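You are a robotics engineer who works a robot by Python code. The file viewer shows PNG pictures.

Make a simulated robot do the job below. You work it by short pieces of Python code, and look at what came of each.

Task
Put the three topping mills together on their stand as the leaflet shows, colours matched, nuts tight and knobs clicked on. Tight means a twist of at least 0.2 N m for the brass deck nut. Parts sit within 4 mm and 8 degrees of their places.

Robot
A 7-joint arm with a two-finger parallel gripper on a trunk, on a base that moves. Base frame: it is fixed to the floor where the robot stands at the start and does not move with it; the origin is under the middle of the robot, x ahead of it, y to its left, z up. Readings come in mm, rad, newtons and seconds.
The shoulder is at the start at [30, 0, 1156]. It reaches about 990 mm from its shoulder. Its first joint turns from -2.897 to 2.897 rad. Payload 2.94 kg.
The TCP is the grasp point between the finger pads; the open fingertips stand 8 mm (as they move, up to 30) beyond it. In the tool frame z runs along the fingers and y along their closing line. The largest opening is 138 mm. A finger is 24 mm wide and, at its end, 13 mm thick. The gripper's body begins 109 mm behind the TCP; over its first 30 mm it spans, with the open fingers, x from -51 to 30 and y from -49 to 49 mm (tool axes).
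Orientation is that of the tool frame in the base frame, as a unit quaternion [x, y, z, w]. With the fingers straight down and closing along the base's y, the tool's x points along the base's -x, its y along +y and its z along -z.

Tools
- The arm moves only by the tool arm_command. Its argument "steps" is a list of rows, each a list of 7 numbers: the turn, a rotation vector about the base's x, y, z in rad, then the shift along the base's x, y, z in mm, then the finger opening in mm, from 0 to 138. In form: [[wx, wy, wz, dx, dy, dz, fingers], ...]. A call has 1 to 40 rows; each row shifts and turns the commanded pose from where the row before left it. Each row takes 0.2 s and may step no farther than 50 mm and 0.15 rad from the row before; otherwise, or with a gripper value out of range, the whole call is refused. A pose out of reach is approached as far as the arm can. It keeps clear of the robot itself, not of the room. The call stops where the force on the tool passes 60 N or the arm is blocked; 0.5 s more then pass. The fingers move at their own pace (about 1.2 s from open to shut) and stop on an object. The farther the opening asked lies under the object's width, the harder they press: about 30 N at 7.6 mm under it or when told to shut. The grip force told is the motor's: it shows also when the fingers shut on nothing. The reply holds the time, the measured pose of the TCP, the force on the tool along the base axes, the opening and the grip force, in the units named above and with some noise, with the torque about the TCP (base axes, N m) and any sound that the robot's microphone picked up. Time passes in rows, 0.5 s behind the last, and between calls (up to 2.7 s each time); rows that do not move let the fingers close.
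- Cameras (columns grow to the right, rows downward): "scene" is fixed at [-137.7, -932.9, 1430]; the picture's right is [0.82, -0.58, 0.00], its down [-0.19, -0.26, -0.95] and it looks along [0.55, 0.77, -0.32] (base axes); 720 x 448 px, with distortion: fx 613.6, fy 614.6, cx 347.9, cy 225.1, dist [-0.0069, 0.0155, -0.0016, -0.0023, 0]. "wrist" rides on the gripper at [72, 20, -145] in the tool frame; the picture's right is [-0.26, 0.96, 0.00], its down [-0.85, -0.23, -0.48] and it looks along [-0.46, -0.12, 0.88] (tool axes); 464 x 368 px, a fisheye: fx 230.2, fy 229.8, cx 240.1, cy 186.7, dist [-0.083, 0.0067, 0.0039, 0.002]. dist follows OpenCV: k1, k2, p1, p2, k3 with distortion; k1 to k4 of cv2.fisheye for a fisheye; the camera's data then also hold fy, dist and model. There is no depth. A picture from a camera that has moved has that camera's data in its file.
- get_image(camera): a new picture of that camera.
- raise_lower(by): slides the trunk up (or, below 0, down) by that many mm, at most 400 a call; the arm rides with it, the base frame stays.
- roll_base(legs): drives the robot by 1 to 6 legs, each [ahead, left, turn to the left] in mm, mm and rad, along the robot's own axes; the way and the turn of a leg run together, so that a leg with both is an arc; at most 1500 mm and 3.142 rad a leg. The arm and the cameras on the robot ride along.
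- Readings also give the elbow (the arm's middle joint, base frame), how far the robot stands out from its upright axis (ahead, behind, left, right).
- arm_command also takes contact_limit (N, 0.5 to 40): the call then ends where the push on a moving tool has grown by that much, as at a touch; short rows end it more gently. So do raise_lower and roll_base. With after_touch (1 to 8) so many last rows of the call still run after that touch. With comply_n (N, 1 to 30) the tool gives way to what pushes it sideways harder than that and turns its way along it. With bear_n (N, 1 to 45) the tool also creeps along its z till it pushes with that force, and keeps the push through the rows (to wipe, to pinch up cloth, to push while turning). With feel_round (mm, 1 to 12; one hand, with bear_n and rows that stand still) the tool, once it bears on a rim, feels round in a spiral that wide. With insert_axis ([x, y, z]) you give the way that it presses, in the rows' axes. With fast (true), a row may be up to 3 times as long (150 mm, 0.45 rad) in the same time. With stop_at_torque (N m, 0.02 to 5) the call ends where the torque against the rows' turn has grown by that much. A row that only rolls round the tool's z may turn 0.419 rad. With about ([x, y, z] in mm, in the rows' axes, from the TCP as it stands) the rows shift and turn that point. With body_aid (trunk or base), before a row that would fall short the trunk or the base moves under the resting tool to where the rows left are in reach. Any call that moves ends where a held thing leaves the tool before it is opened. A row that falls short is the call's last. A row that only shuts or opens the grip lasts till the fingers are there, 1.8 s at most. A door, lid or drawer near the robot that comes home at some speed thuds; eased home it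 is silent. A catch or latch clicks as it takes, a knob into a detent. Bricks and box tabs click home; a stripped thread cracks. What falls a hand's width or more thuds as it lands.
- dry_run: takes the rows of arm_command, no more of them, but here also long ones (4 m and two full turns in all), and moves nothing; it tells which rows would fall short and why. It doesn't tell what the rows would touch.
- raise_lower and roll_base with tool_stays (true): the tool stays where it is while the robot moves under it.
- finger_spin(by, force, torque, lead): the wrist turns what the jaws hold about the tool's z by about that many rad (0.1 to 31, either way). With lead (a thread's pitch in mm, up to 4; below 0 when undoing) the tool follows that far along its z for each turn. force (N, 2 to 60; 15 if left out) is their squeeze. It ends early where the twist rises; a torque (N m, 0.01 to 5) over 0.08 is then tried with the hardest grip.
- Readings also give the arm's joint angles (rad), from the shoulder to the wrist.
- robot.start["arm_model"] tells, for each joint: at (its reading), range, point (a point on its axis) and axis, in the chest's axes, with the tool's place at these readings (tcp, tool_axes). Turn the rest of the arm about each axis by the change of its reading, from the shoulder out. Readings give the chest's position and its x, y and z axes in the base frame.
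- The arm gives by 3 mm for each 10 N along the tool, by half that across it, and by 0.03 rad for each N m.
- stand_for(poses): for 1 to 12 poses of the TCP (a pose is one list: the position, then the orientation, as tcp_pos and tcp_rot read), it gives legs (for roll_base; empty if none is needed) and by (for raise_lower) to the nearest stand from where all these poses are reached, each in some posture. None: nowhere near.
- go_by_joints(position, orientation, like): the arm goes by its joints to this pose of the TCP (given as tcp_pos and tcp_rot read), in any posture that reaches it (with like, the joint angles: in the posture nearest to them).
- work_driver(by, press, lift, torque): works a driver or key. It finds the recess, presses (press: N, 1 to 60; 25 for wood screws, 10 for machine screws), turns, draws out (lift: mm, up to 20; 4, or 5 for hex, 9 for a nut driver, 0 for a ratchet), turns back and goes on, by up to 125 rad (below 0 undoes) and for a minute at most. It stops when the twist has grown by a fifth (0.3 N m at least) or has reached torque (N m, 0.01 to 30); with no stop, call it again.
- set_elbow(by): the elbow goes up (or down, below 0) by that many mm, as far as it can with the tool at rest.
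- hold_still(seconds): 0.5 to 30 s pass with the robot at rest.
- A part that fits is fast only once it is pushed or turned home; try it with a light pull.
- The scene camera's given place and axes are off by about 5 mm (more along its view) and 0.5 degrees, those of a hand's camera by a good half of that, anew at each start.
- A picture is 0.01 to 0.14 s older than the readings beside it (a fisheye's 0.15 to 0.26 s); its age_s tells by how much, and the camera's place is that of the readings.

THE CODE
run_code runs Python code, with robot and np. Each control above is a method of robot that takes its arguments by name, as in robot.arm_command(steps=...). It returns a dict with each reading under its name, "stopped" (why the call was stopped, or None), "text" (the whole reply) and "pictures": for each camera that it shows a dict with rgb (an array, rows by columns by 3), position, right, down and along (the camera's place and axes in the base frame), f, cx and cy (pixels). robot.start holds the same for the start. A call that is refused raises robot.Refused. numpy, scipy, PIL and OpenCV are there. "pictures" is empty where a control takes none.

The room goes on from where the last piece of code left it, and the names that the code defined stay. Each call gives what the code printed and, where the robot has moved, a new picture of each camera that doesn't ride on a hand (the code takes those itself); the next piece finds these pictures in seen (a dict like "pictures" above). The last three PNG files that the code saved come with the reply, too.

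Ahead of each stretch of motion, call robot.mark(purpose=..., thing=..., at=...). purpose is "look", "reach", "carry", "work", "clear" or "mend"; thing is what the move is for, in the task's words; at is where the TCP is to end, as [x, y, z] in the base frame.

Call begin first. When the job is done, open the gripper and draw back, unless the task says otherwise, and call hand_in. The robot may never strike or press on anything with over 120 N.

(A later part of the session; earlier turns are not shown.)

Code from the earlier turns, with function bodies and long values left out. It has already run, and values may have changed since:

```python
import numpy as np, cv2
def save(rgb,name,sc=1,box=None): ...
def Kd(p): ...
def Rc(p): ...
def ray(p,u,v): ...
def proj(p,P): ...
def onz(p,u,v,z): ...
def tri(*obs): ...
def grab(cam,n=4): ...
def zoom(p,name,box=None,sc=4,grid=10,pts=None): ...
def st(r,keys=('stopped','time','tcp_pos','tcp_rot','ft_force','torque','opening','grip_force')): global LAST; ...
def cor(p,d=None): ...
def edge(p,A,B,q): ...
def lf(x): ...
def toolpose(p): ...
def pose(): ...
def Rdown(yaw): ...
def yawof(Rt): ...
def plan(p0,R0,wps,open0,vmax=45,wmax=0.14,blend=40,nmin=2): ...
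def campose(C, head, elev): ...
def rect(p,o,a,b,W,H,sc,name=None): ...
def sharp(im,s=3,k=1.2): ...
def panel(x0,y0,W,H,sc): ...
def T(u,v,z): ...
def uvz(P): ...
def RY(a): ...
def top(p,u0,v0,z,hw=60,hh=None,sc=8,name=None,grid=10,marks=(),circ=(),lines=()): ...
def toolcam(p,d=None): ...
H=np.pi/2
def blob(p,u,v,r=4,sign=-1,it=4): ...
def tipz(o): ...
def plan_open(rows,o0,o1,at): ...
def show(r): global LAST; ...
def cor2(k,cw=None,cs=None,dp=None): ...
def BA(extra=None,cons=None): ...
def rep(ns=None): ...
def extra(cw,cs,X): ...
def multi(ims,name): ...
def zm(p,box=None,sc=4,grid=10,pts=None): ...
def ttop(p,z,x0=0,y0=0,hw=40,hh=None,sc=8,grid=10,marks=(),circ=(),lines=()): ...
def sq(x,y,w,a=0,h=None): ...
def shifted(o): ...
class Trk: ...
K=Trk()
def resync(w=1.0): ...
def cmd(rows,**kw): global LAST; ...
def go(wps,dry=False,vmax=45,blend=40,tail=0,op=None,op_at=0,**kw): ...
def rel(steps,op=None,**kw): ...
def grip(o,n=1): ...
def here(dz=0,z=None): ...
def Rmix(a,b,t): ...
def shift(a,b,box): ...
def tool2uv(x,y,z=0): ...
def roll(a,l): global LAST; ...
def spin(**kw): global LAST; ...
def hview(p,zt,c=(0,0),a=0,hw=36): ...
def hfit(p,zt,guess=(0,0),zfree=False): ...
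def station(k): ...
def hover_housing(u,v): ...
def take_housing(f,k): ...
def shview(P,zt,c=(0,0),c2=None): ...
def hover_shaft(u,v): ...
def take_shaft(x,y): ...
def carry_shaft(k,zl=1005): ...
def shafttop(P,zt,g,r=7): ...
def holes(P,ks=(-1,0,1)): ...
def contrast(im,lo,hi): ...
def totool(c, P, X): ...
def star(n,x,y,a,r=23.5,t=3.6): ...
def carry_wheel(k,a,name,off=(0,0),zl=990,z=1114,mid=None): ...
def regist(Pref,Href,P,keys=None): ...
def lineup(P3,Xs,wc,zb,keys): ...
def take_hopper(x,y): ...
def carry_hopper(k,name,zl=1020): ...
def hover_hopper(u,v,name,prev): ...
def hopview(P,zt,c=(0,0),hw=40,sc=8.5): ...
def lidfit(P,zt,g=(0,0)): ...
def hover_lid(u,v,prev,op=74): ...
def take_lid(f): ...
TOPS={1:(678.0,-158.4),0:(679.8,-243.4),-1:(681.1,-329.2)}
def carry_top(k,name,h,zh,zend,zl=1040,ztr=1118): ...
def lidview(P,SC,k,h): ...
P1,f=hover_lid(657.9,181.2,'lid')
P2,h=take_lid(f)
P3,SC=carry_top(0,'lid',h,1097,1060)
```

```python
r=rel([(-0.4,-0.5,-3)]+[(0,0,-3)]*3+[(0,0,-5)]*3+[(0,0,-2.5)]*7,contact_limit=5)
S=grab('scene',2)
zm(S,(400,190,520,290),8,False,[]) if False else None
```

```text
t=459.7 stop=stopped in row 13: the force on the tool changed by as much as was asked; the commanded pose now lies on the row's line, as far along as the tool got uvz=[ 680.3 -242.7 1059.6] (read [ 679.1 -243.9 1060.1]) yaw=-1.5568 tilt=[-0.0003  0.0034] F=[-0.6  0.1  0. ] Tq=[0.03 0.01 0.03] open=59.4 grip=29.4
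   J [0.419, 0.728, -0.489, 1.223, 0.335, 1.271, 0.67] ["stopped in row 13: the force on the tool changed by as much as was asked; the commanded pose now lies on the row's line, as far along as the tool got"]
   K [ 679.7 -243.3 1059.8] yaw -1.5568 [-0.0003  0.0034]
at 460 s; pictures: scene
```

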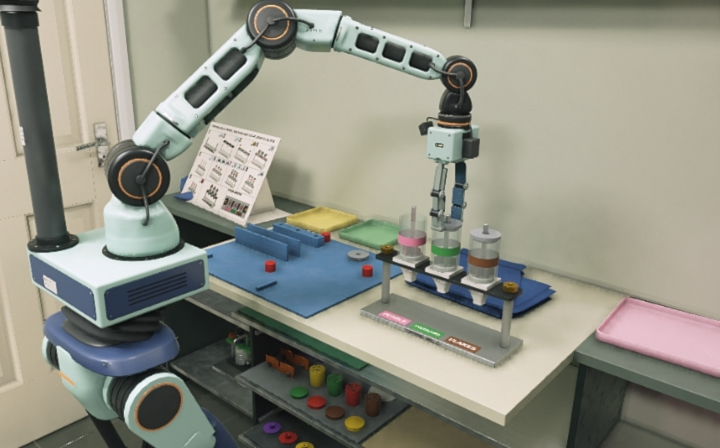

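```python
P1,f=hover_lid(844.5,138,'lid')
print(f)
```

```text
t=460.2 stop=None uvz=[ 680.5 -244.  1059.8] (read [ 679.4 -244.5 1060.3]) yaw=-1.5574 tilt=[-0.0005  0.0038] F=[ 0.4 -0.2 -0.1] Tq=[-0.   -0.05  0.  ] open=73.9 grip=0.1
   J [0.421, 0.731, -0.489, 1.218, 0.335, 1.272, 0.67] ['mean force: [0.13, 0.15, 0.28]']
   K [ 679.7 -243.3 1059.8] yaw -1.5568 [-0.0003  0.0034]
   dev [-0.5  0.4 -2.2] [0.0008 0.0012 0.0046]
t=463.6 stop=None uvz=[844.3 139.2 873.8] (read [843.8 137.6 873.9]) yaw=-1.5662 tilt=[-0.0012  0.0008] F=[-0.2  0.5  0.6] Tq=[ 0.01 -0.01  0.03] open=73.9 grip=0.0
   J [-0.188, 1.026, -0.354, 1.199, 0.367, 0.977, 1.368] 
   K [844.3 138.2 874.9] yaw -1.5685 [-0.0006  0.0004]
lid [1.16 2.02]
[1.16 2.02]
at 464 s; pictures: scene, a.png
```

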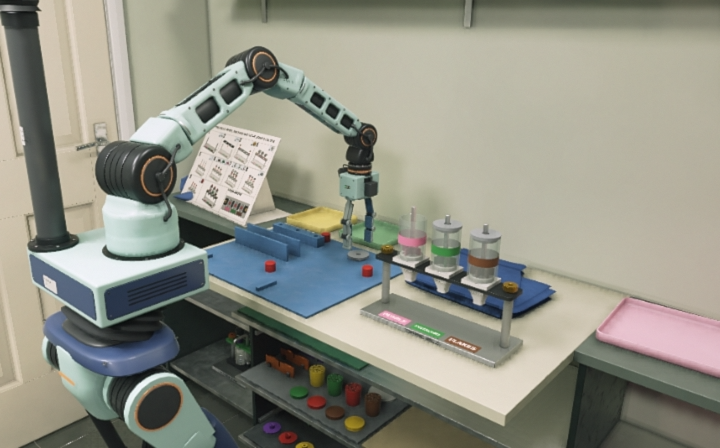

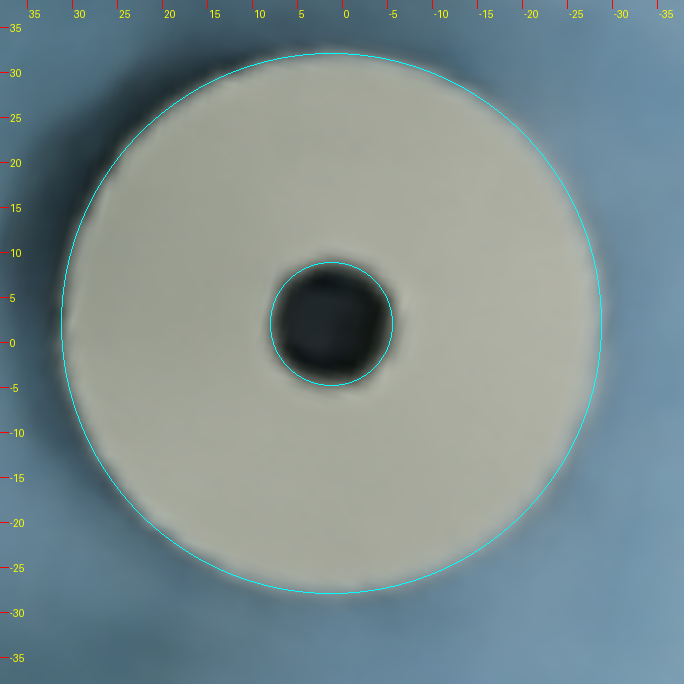

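```python
from PIL import Image
PK=P1
Image.fromarray(PK['rgb']).resize((464*2,368*2),Image.LANCZOS).save('a.png')
top(PK,880,275,829.5,50,50,8,'b.png')
top(PK,775,45,829.5,40,40,8,'c.png')
```

```text
at 464 s; pictures: a.png, b.png, c.png
```

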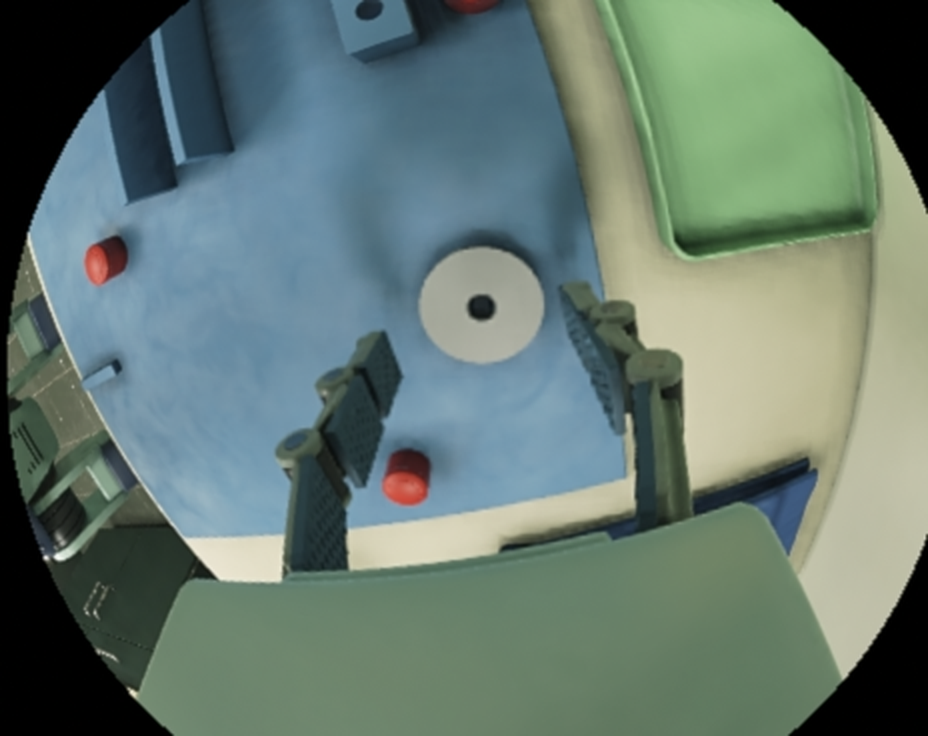

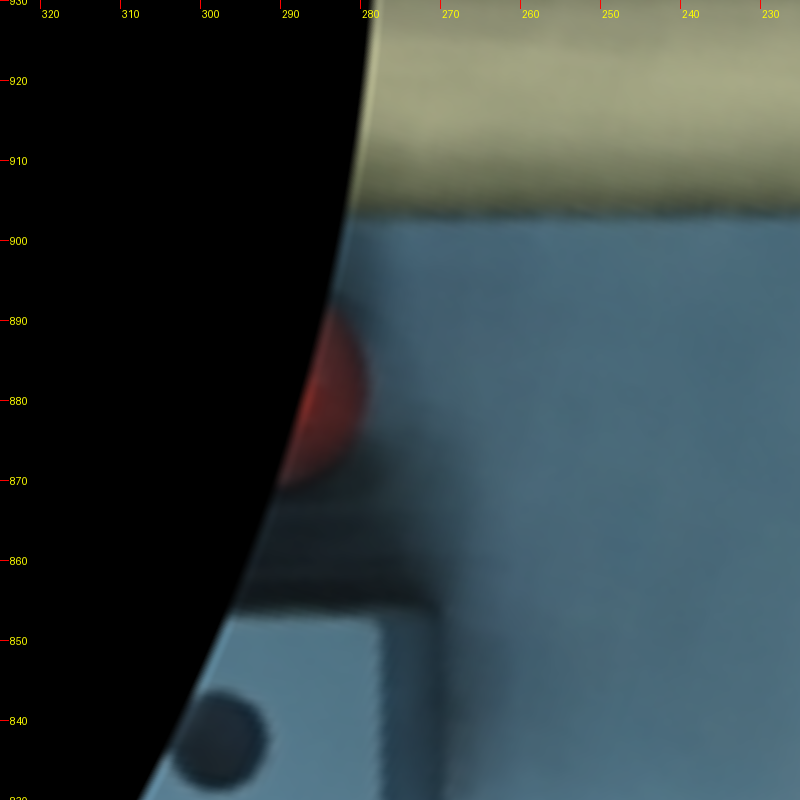

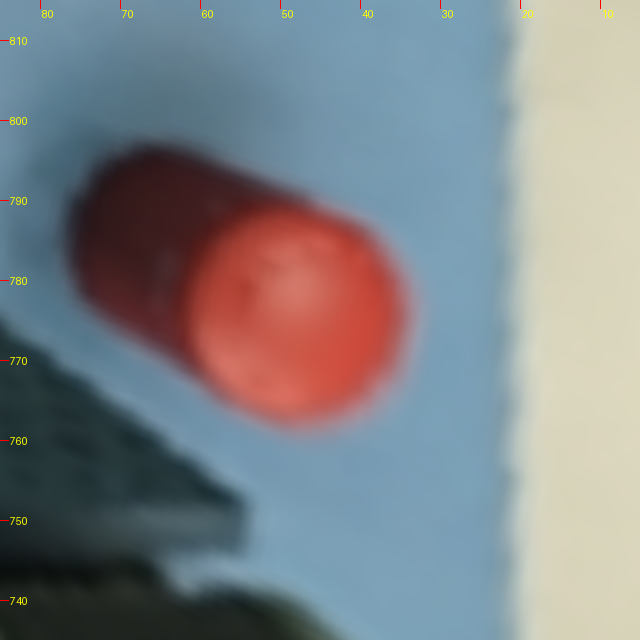

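```python
top(PK,884,300,806,40,40,8,'c.png')
P2,h=take_lid(f)
print(h)
assert 57<LAST['gripper_opening_mm']<61 if 'gripper_opening_mm' in LAST else True
P3,SC=carry_top(1,'lid',h,1097,1060); lidview(P3,SC,1,h)
```

```text
t=464.8 stop=None uvz=[845.7 139.1 841. ] (read [845.3 138.2 843. ]) yaw=-1.5659 tilt=[0.0003 0.0003] F=[ 0.2 -0.9  0.6] Tq=[-0.01  0.01  0.02] open=73.9 grip=0.0
   J [-0.18, 1.086, -0.34, 1.178, 0.377, 0.937, 1.367] 
   K [846.5 139.4 842. ] yaw -1.5685 [-0.0006  0.0004]
t=466.0 stop=None uvz=[845.8 139.1 841.2] (read [845.4 138.3 843.1]) yaw=-1.5658 tilt=[0.0009 0.0003] F=[ 0.5  0.6 -0.6] Tq=[-0.   -0.02 -0.01] open=58.3 grip=29.7
   J [-0.18, 1.086, -0.34, 1.178, 0.377, 0.935, 1.367] ['mean force: [-0.25, 0.29, 0.16]']
   K [846.5 139.4 842. ] yaw -1.5685 [-0.0006  0.0004]
in hand [-0.16 -0.12]
[-0.16 -0.12]
   dev [-1.1 -0.4  1.2] [-0.0028  0.001  -0.0043]
t=469.5 stop=None uvz=[ 676.2 -158.2 1098.5] (read [ 677.8 -159.1 1097.8]) yaw=-1.5571 tilt=[-0.001  -0.0028] F=[ 0.4  0.2 -0.6] Tq=[-0.01  0.   -0.01] open=58.3 grip=29.7
   J [0.23, 0.548, -0.522, 1.414, 0.274, 1.251, 0.798] 
   K [ 677.7 -158.4 1097.4] yaw -1.5542 [-0.0003 -0.0009]
at 470 s; pictures: scene, c.png, a.png, b.png
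```

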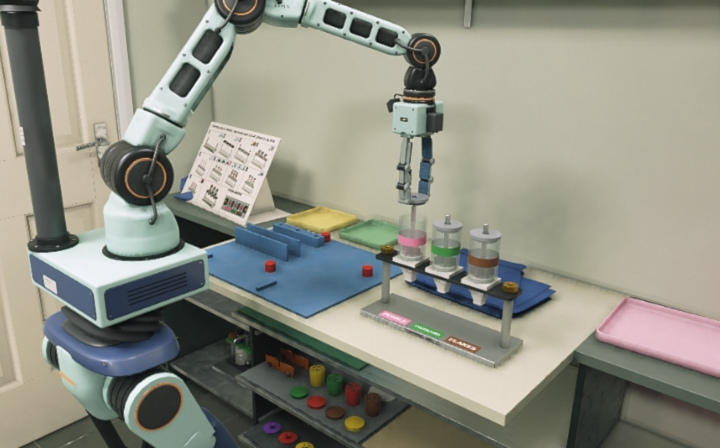

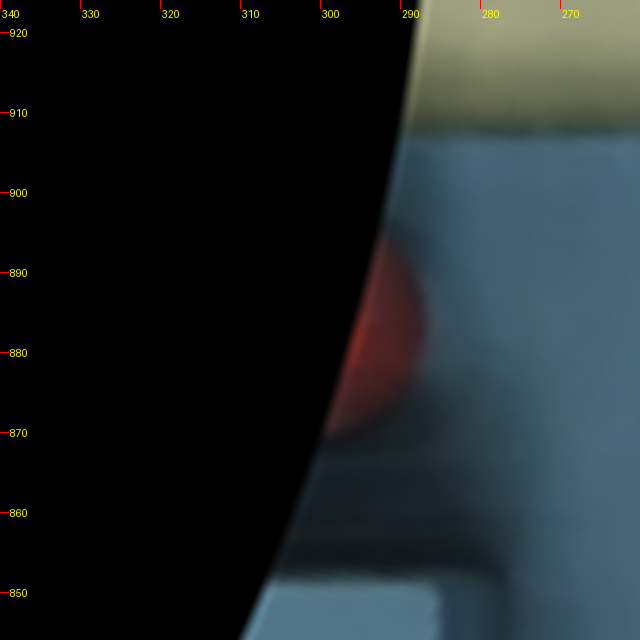

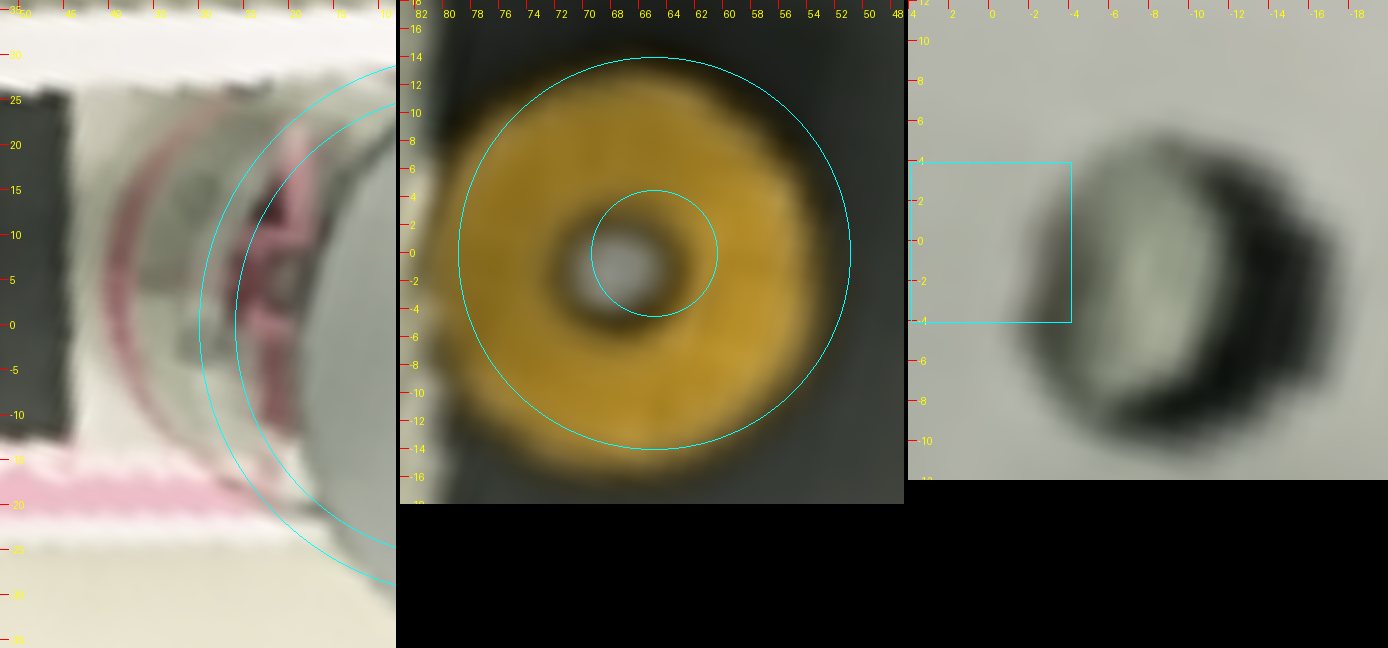

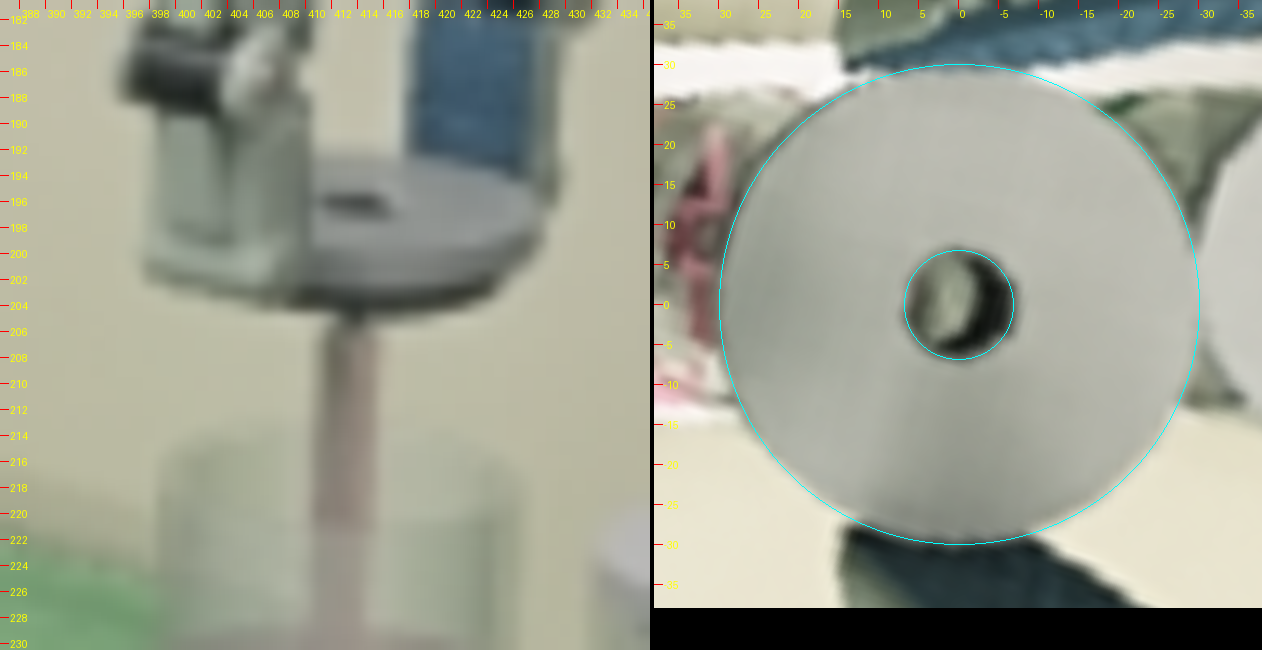

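```python
zt=K.p[2]-1054
i1=ttop(P3,zt,-85,0,14,14,16,2,lines=[]) 
i2=ttop(P3,K.p[2]-1038,-85,0,40,40,8,5,circ=[(-85,0,30)])
i3=ttop(P3,K.p[2]-1031.5,10,0,40,40,8,5,circ=[(0,0,29),(0,0,25)])
multi([i1,i2],'a.png'); i3.save('b.png')
```

```text
at 470 s; pictures: a.png, b.png
```

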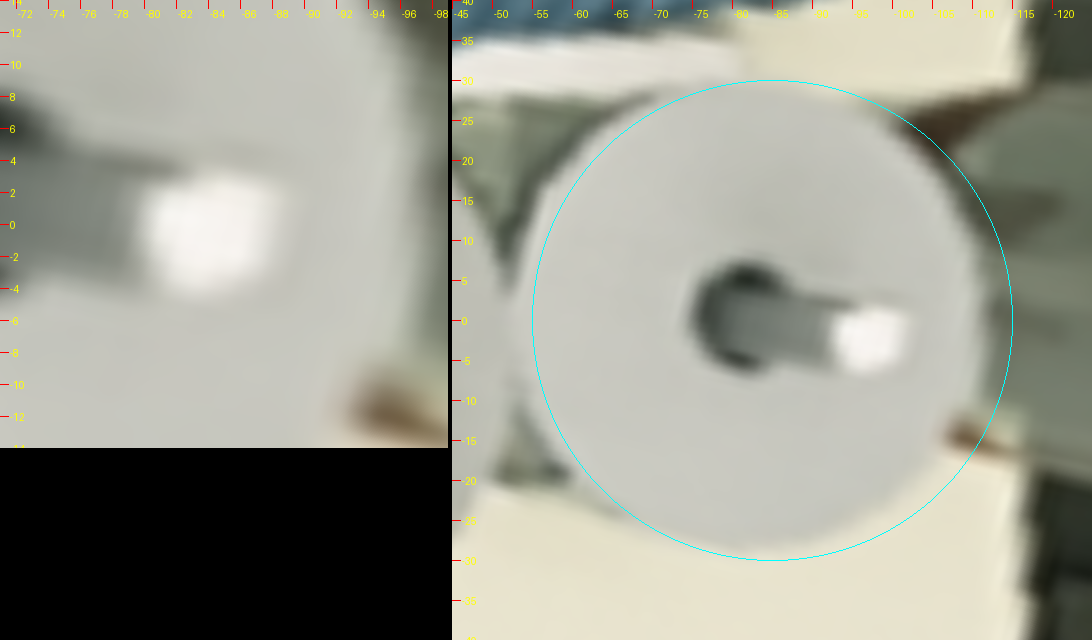

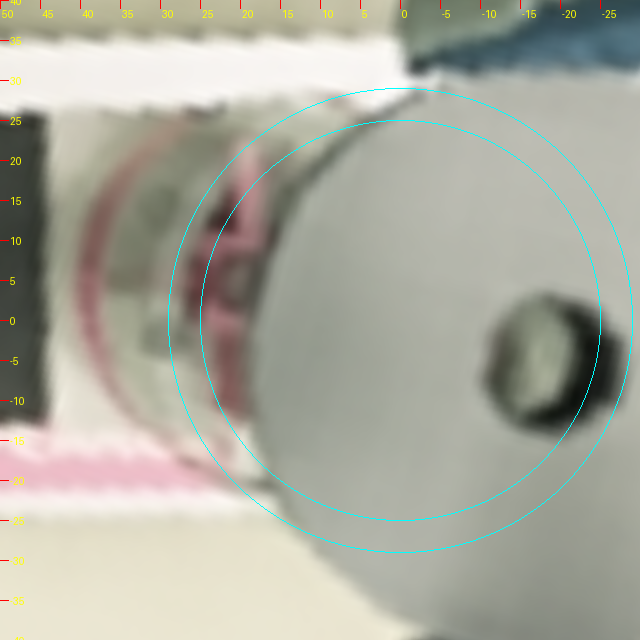

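```python
r=rel([(0.0,1.7,-2)]+[(0,0,-3)]*4+[(0,0,-5)]*3+[(0,0,-2.5)]*7,contact_limit=5)
```

```text
t=472.8 stop=stopped in row 14: the force on the tool changed by as much as was asked; the commanded pose now lies on the row's line, as far along as the tool got uvz=[ 679.1 -156.6 1060. ] (read [ 677.4 -157.1 1059.2]) yaw=-1.5488 tilt=[ 0.0005 -0.002 ] F=[-0.6 -0.7 -0.2] Tq=[-0.01  0.    0.  ] open=58.3 grip=29.5
   J [0.23, 0.578, -0.506, 1.482, 0.29, 1.155, 0.778] ["stopped in row 14: the force on the tool changed by as much as was asked; the commanded pose now lies on the row's line, as far along as the tool got"]
   K [ 678.2 -156.8 1059.6] yaw -1.5488 [ 0.0005 -0.002 ]
at 473 s; pictures: scene
```

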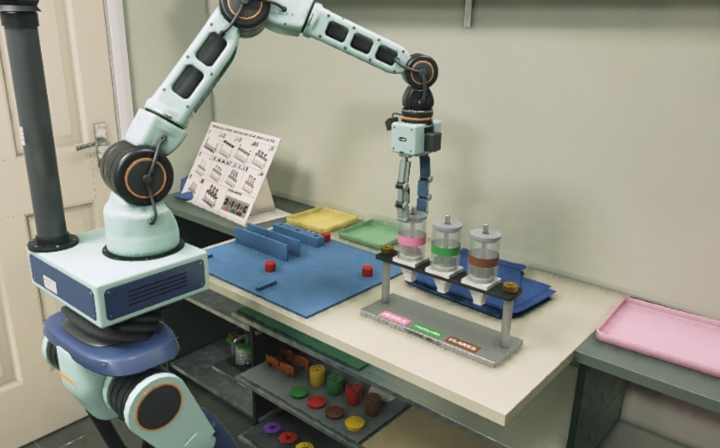

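```python
PL=grab('wrist',8)
zt=K.p[2]-1054
i1=ttop(PL,zt,0,0,16,16,16,2)
i2=ttop(PL,zt,-85,0,16,16,16,2)
multi([i1,i2],'a.png')
Image.fromarray(PL['rgb']).resize((464*2,368*2),Image.LANCZOS).save('b.png')
print([k for k in LAST.keys()])
```

```text
['stopped', 'text', 'time', 'tcp_pos', 'tcp_rot', 'ft_force', 'torque', 'opening', 'grip_force', 'joint angles', 'elbow', "joints allow a turn about the tool's z of", 'trunk travel left (down, up)', 'robot x, y, heading', 'stands out', 'chest position', 'chest axes', 'stopped in row 14', 'pictures']
at 473 s; pictures: a.png, b.png
```

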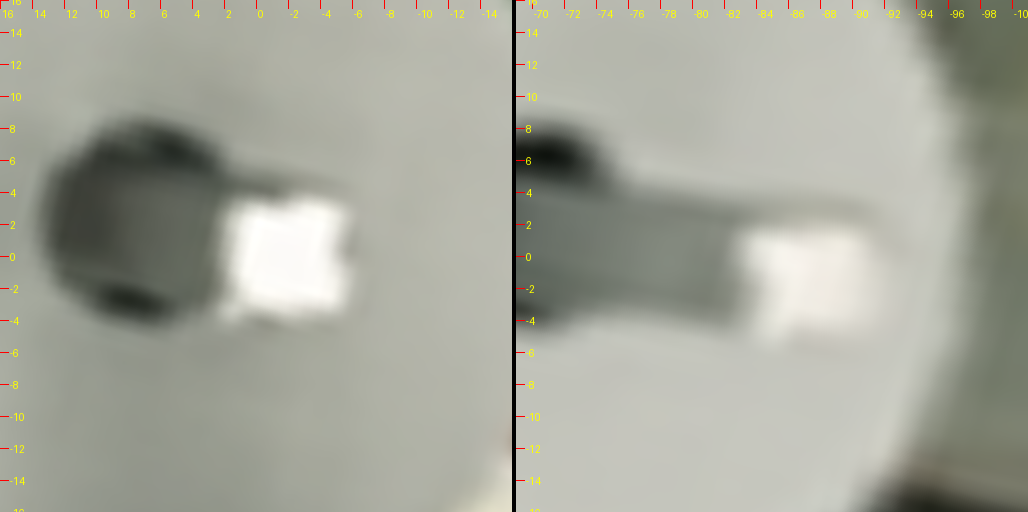

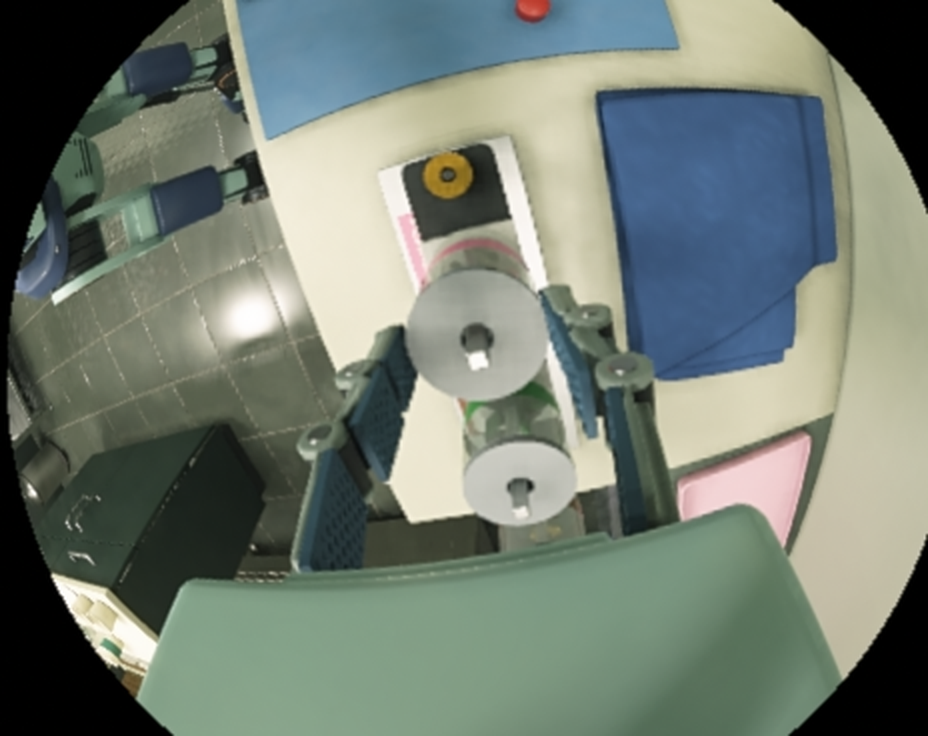

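```python
def knobfit(P,zt,g=(0,0)):
    """circle of fixed radius fitted to the red outline on the far half of the top face"""
    im=np.asarray(ttop(P,zt,g[0],g[1],26,26,8,1000)).astype(float)
    return im
robot.mark(purpose='clear',thing='lid',at=here(z=1100).tolist())
grip(72)
u,v=775.3,46.5
robot.mark(purpose='reach',thing='red knob',at=T(u,v,840).tolist())
u0,v0,_=uvz(K.p); e=np.array([u,v]); d=e-np.array([u0,v0]); L=np.linalg.norm(d); d/=L
m=np.array([u0,v0])+d*0.5*L
go([(here(z=1104),),(T(*m,1085),RY(-H)),(T(*(e-d*8),940),),(T(u,v,876),)],blend=22,op=44,op_at=0.35)
P1=grab('wrist',10); zt=K.p[2]-830
multi([ttop(P1,zt,0,0,26,26,12,5,circ=[(0,0,14)]),ttop(P1,K.p[2]-806,0,0,26,26,12,5,circ=[(0,0,14)])],'a.png')
Image.fromarray(P1['rgb']).resize((464*2,368*2),Image.LANCZOS).save('b.png')
```

```text
t=473.6 stop=None uvz=[ 679.  -156.6 1060.1] (read [ 677.5 -157.1 1059.2]) yaw=-1.5487 tilt=[ 0.0005 -0.002 ] F=[ 0.5  0.2 -0.1] Tq=[ 0.02 -0.    0.02] open=72.4 grip=0.1
   J [0.232, 0.578, -0.506, 1.482, 0.29, 1.157, 0.777] ['mean force: [0.11, -0.18, 0.15]']
   K [ 678.2 -156.8 1059.6] yaw -1.5488 [ 0.0005 -0.002 ]
   dev [-0.6  0.1  0.3] [ 0.0011  0.0035 -0.0011]
t=476.2 stop=None uvz=[774.9  46.9 875.7] (read [774.5  46.4 877. ]) yaw=-1.5719 tilt=[-0.0035  0.0011] F=[ 0.7  0.8 -0.3] Tq=[-0.   -0.01  0.  ] open=43.4 grip=0.0
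   J [-0.073, 0.878, -0.363, 1.508, 0.38, 0.831, 1.155] 
   K [775.   46.6 876.2] yaw -1.5714 [-0.0017  0.0005]
at 476 s; pictures: scene, a.png, b.png
```

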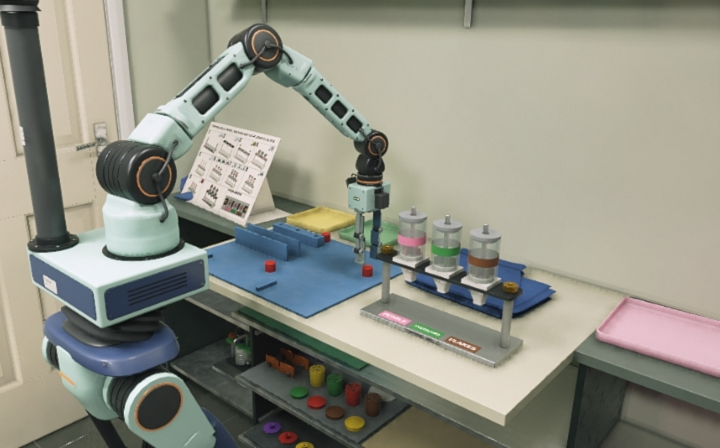

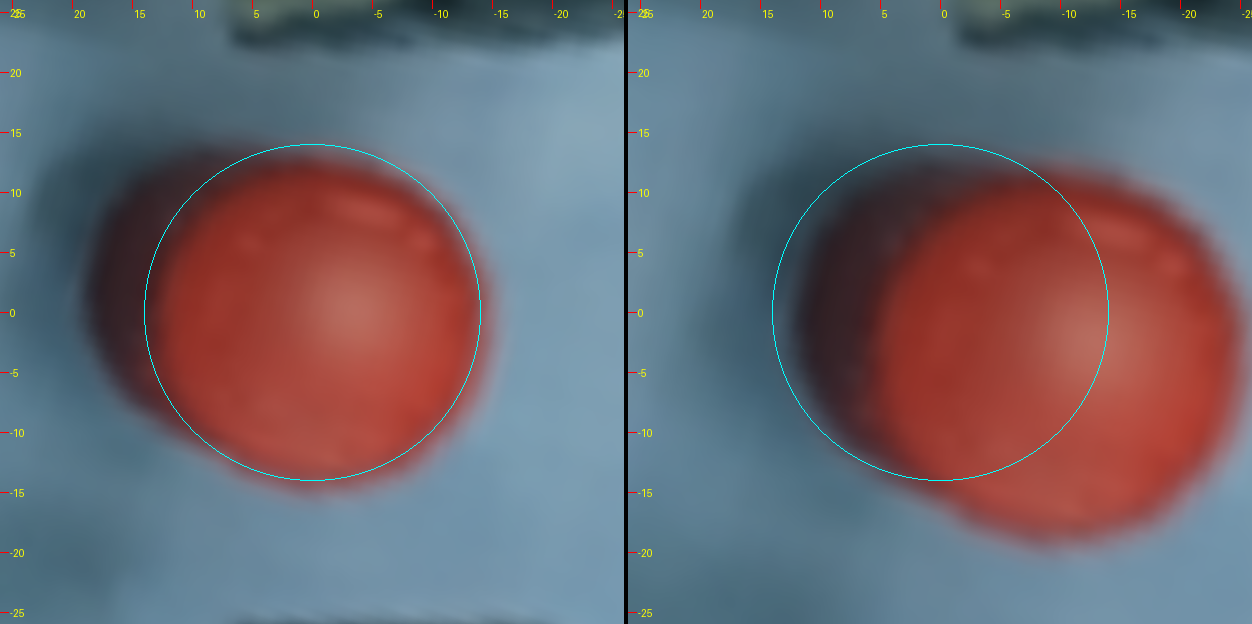

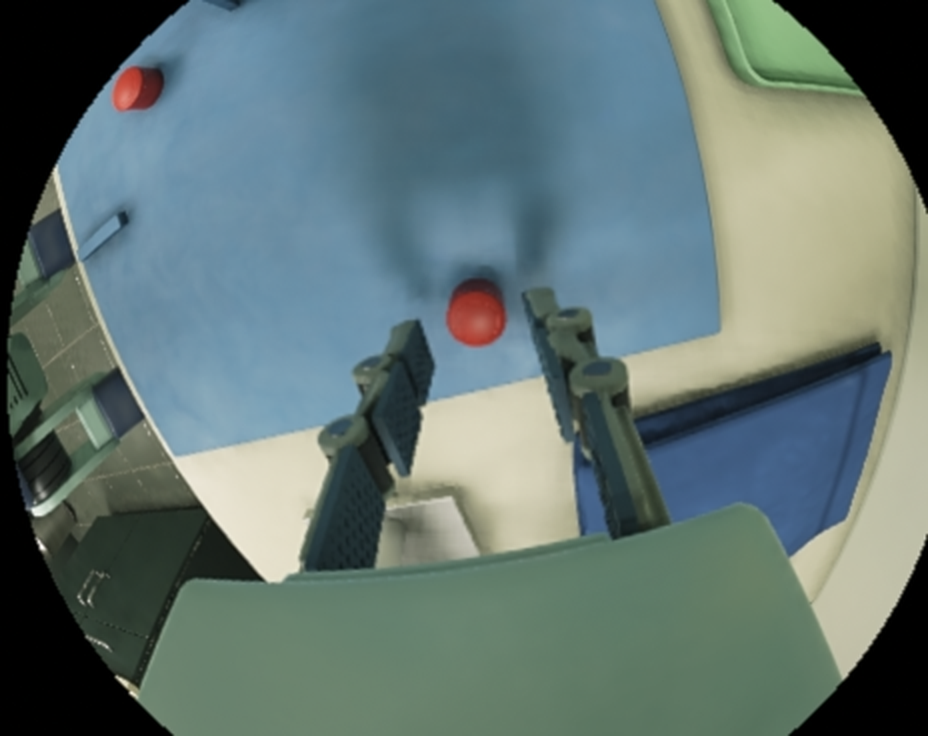

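```python
def take_knob(f,z=840):
    d=tool2uv(f[0],f[1]); dz=z-K.p[2]
    go([(K.p+T(d[0],d[1],-10),),(K.p+T(d[0],d[1],dz),)],vmax=15,blend=4)
    r=grip(17,2); assert 24<r['opening']<31
    P=grab('wrist',10)
    multi([ttop(P,z-830,0,0,24,24,13,5,circ=[(0,0,14)]),ttop(P,z-806,0,0,24,24,13,5,circ=[(0,0,14)])],'a.png')
    return P
P2=take_knob((-1.3,-0.7))
```

```text
t=477.7 stop=None uvz=[775.6  45.7 840.1] (read [773.6  45.3 840.1]) yaw=-1.5715 tilt=[-0.0039  0.0031] F=[ 0.6  0.2 -0.5] Tq=[0.   0.01 0.01] open=43.4 grip=0.0
   J [-0.056, 0.942, -0.34, 1.504, 0.401, 0.77, 1.14] 
   K [774.3  45.3 840. ] yaw -1.5714 [-0.0017  0.0005]
t=478.6 stop=None uvz=[775.7  45.8 840. ] (read [773.7  45.4 840. ]) yaw=-1.5715 tilt=[-0.004   0.0031] F=[-0.6 -0.4 -0.1] Tq=[-0.02  0.01  0.02] open=27.0 grip=28.7
   J [-0.056, 0.942, -0.34, 1.504, 0.401, 0.77, 1.14] ['mean force: [-0.16, -0.15, -0.15]']
   K [774.3  45.3 840. ] yaw -1.5714 [-0.0017  0.0005]
at 479 s; pictures: scene, a.png
```

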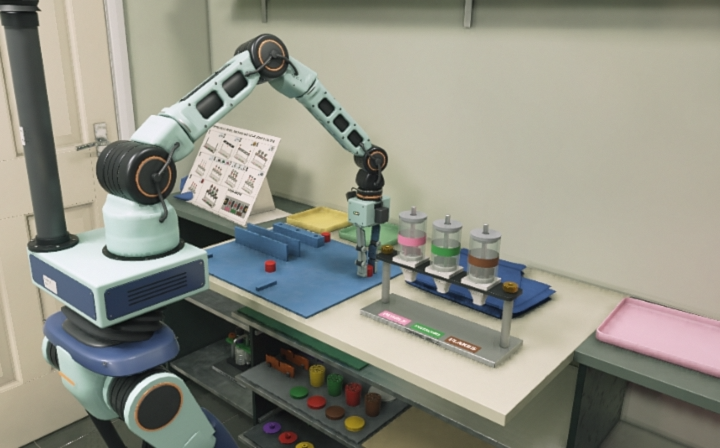

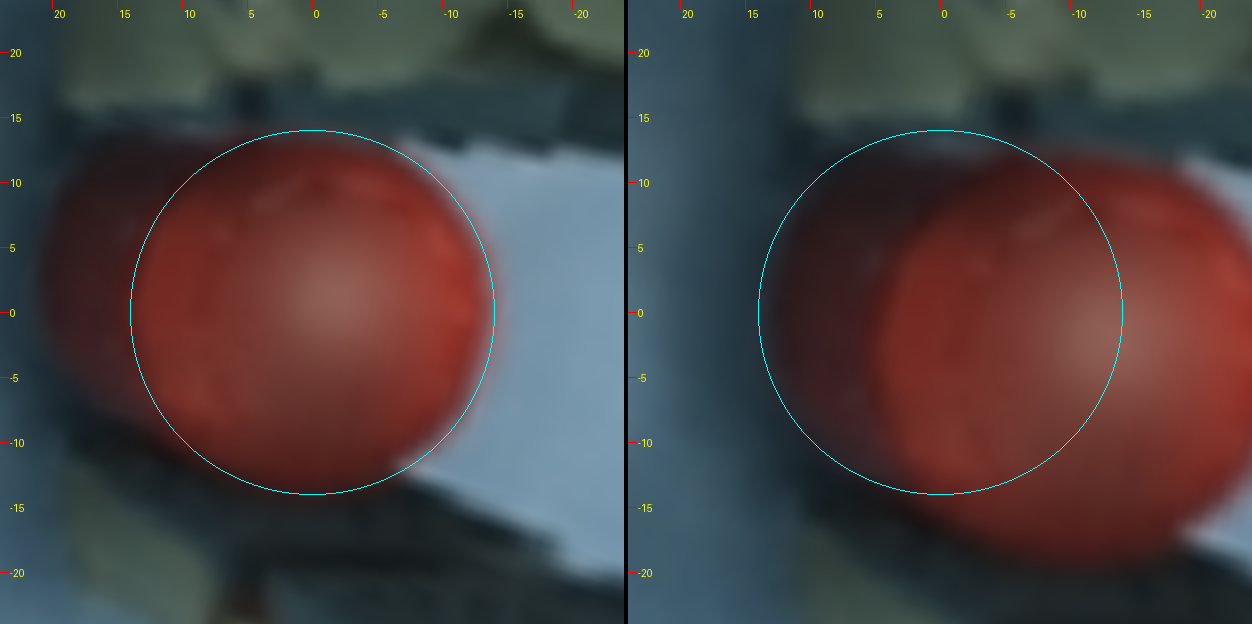

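```python
h=np.array([-0.3,-0.1])
def knobview(P,SC,k,h):
    z=K.p[2]; ims=[ttop(P,z-1038,0,0,38,38,9,5,circ=[(h[0],h[1],30),(h[0],h[1],6.8)])]
    if k<1:
        ims.append(ttop(P,z-1038,85,0,38,38,9,5,circ=[(h[0]+85.3,h[1],30),(h[0]+85.3,h[1],6.8)]))
    else: ims.append(ttop(P,z-945.5,65,0,18,18,14,2,circ=[(h[0]+65,h[1],14),(h[0]+65,h[1],4.5)]))
    multi(ims,'a.png')
    q=proj(cor(SC),T(*TOPS[k],1054))[0]; multi([zm(SC,(q[0]-25,q[1]-25,q[0]+25,q[1]+25),13,2),ttop(P,10,0,0,24,24,13,5,circ=[(*h,14)])],'b.png')
P3,SC=carry_top(-1,'red knob',h,1098,1074); knobview(P3,SC,-1,h)
```

```text
dev [1.5 0.1 1.6] [ 0.004  -0.0066 -0.0001]
t=482.2 stop=None uvz=[ 681.9 -328.8 1100.3] (read [ 683.6 -328.8 1098.9]) yaw=-1.5528 tilt=[0.0066 0.004 ] F=[-0.6 -0.2 -1.1] Tq=[ 0.03 -0.01  0.01] open=27.0 grip=28.7
   J [0.637, 0.923, -0.454, 0.73, 0.365, 1.541, 0.634] 
   K [ 681.7 -328.9 1098.5] yaw -1.5528 [0.0022 0.0013]
at 482 s; pictures: scene, a.png, b.png
```

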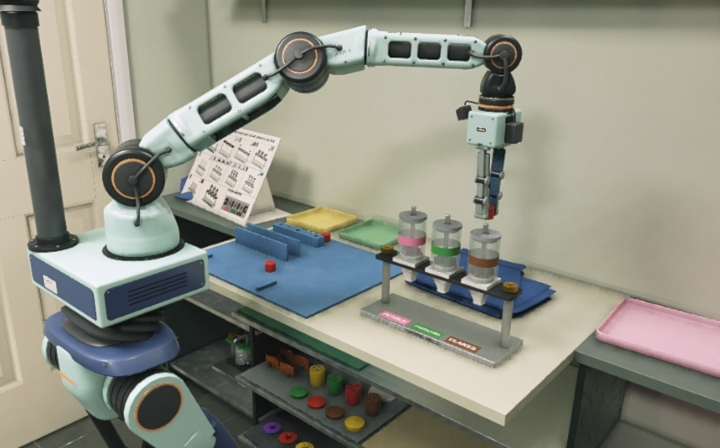

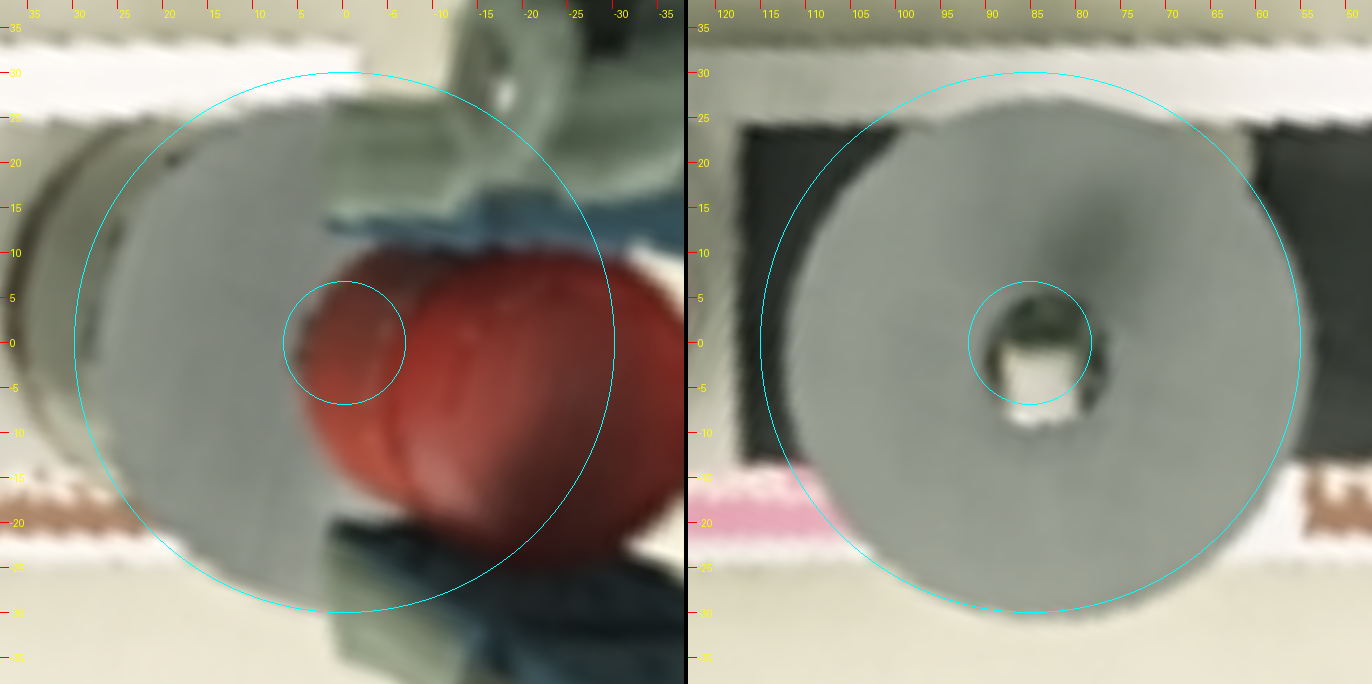

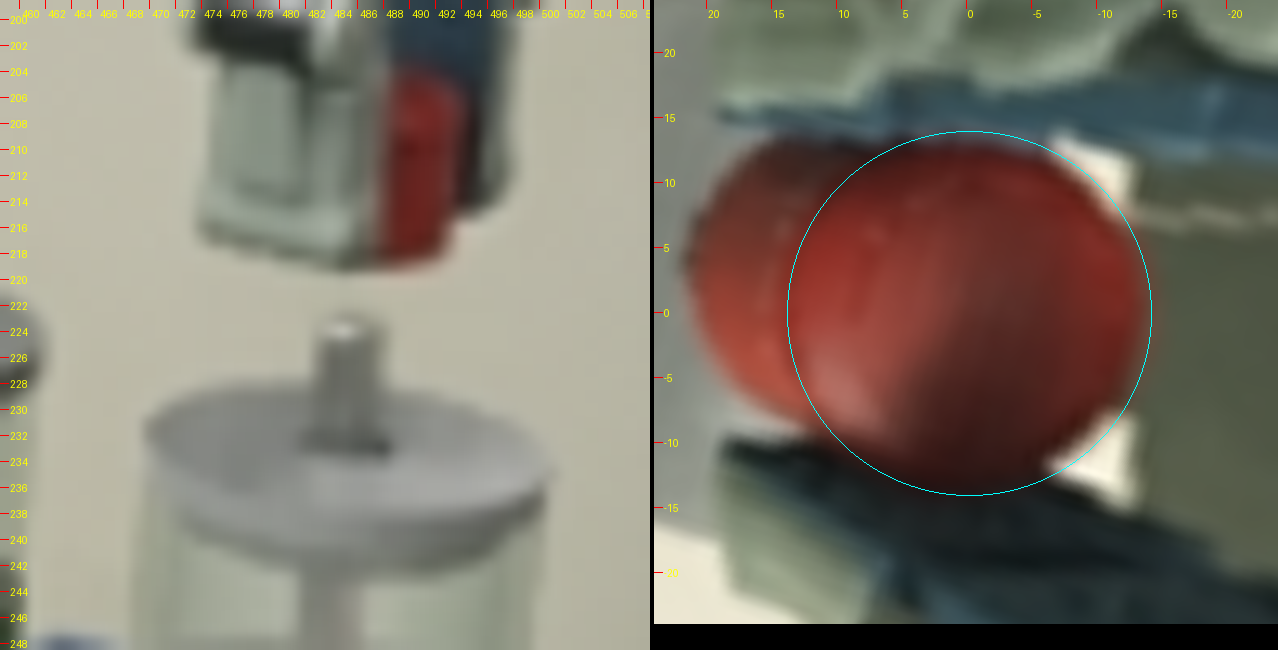

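```python
r=rel([(-1.9,-1.9,-3),(0,0,-3)]+[(0,0,-2)]*11,contact_limit=5)
print(r['text'])
```

```text
t=485.0 stop=None uvz=[ 679.1 -330.  1071.1] (read [ 679.5 -332.3 1070.6]) yaw=-1.5542 tilt=[0.0066 0.0032] F=[-0.1 -0.4  1.6] Tq=[-0.02  0.02 -0.01] open=27.0 grip=28.5
   J [0.628, 0.925, -0.45, 0.812, 0.365, 1.461, 0.614] 
   K [ 679.8 -330.8 1070.5] yaw -1.5528 [0.0022 0.0013]
time: 485.0
tcp_pos: [734.2, -181.9, 1070.6]
tcp_rot: [0.622, 0.783, 0.004, 0.001]
ft_force: [0.0, -0.4, 1.6]
torque: [-0.02, 0.02, -0.01]
opening: 27.0
grip_force: 28.5
joint angles: [0.628, 0.925, -0.45, 0.812, 0.365, 1.461, 0.614]
elbow: [457.7, 43.3, 1347.7]
joints allow a turn about the tool's z of: [2.443, -3.84]
trunk travel left (down, up): [-377.0, 77.0]
robot x, y, heading: [157.6, 170.2, 0.221]
stands out: [532.0, 283.0, 283.0, 522.0]
chest position: [157.8, 169.4, 1157.4]
chest axes: [[0.9747, 0.2236, 0.0], [-0.2236, 0.9747, 0.0], [0.0, 0.0, 1.0]]
at 485 s; pictures: scene
```

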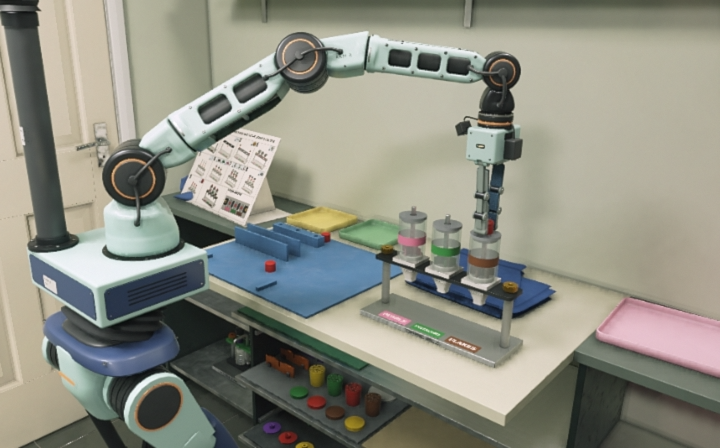

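```python
P4=grab('wrist',10); SC4=grab('scene',10); knobview(P4,SC4,-1,h)
```

```text
at 485 s; pictures: a.png, b.png
```

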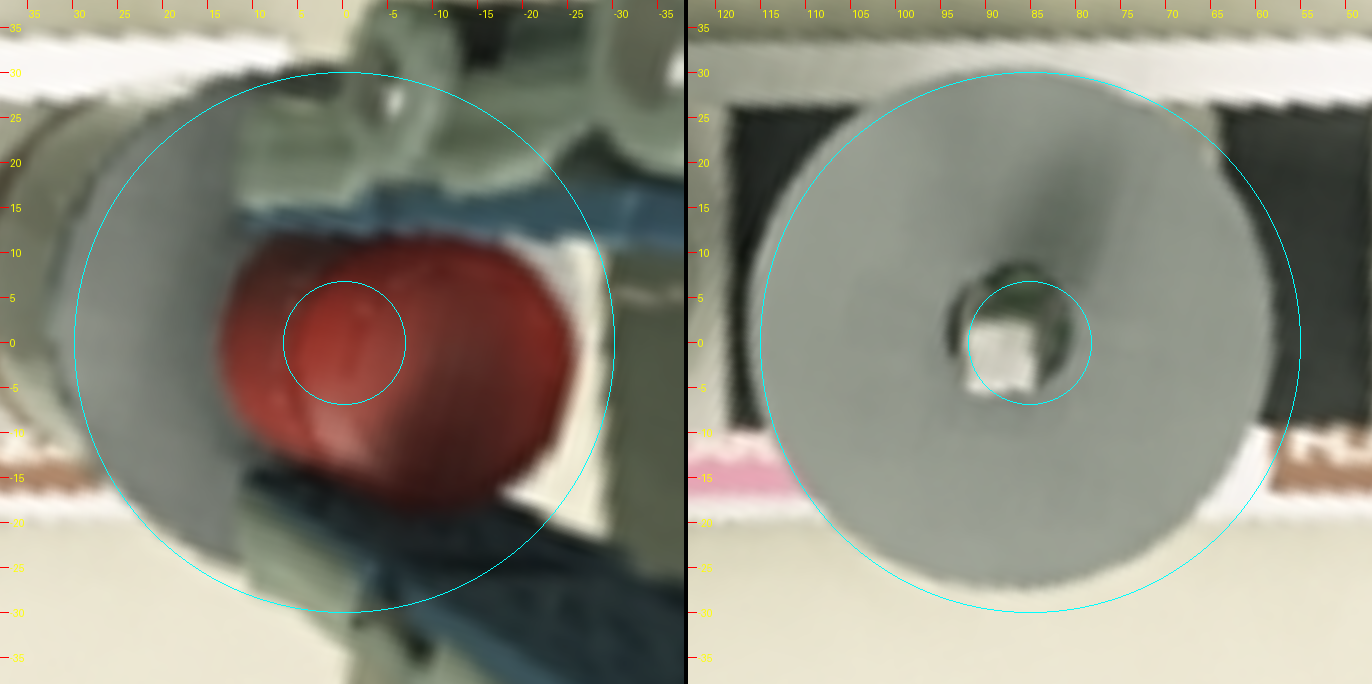

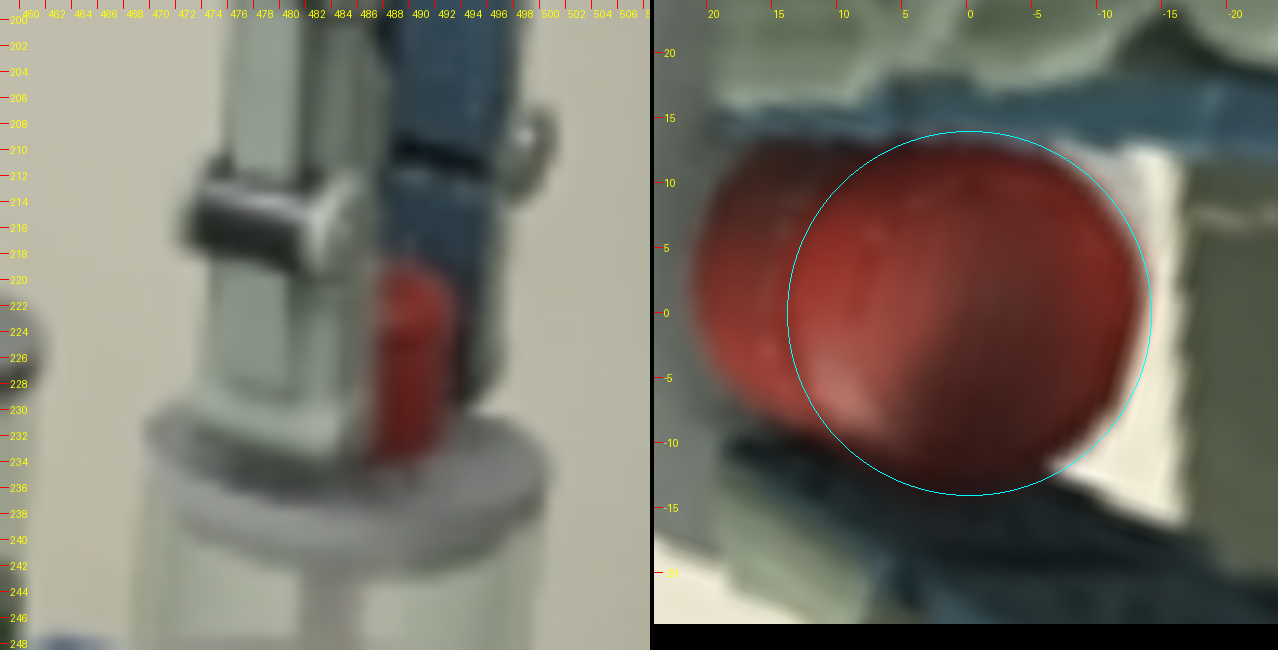

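```python
robot.mark(purpose='work',thing='red knob',at=here(dz=-3).tolist())
r=rel([(1.0,1.6,-0.5)]+[(0,0,-1)]*9,contact_limit=22)
print(r['text'])
```

```text
!! off [-0.5276897   0.74886383  9.36790999]
t=487.2 stop=None uvz=[ 680.1 -328.4 1071.4] (read [ 680.4 -328.4 1069.4]) yaw=-1.5543 tilt=[0.0077 0.0008] F=[-1.5  0.3 15.4] Tq=[ 0.1   0.06 -0.02] open=27.0 grip=28.6
   J [0.623, 0.925, -0.45, 0.82, 0.363, 1.452, 0.618] ['heard: snap']
   K [ 680.3 -328.4 1070.4] yaw -1.5543 [0.0077 0.0008]
time: 487.2
tcp_pos: [734.3, -177.9, 1069.4]
tcp_rot: [0.622, 0.783, 0.002, 0.002]
ft_force: [-1.5, 0.0, 15.4]
torque: [0.08, 0.08, -0.02]
opening: 27.0
grip_force: 28.6
joint angles: [0.623, 0.925, -0.45, 0.82, 0.363, 1.452, 0.618]
elbow: [462.3, 44.4, 1350.2]
joints allow a turn about the tool's z of: [2.618, -3.84]
trunk travel left (down, up): [-377.0, 77.0]
robot x, y, heading: [157.6, 170.2, 0.221]
stands out: [533.0, 283.0, 283.0, 519.0]
chest position: [154.9, 170.3, 1155.9]
chest axes: [[0.9747, 0.2236, 0.0012], [-0.2236, 0.9747, -0.0012], [-0.0014, 0.0009, 1.0]]
heard: snap
at 487 s; pictures: scene
```

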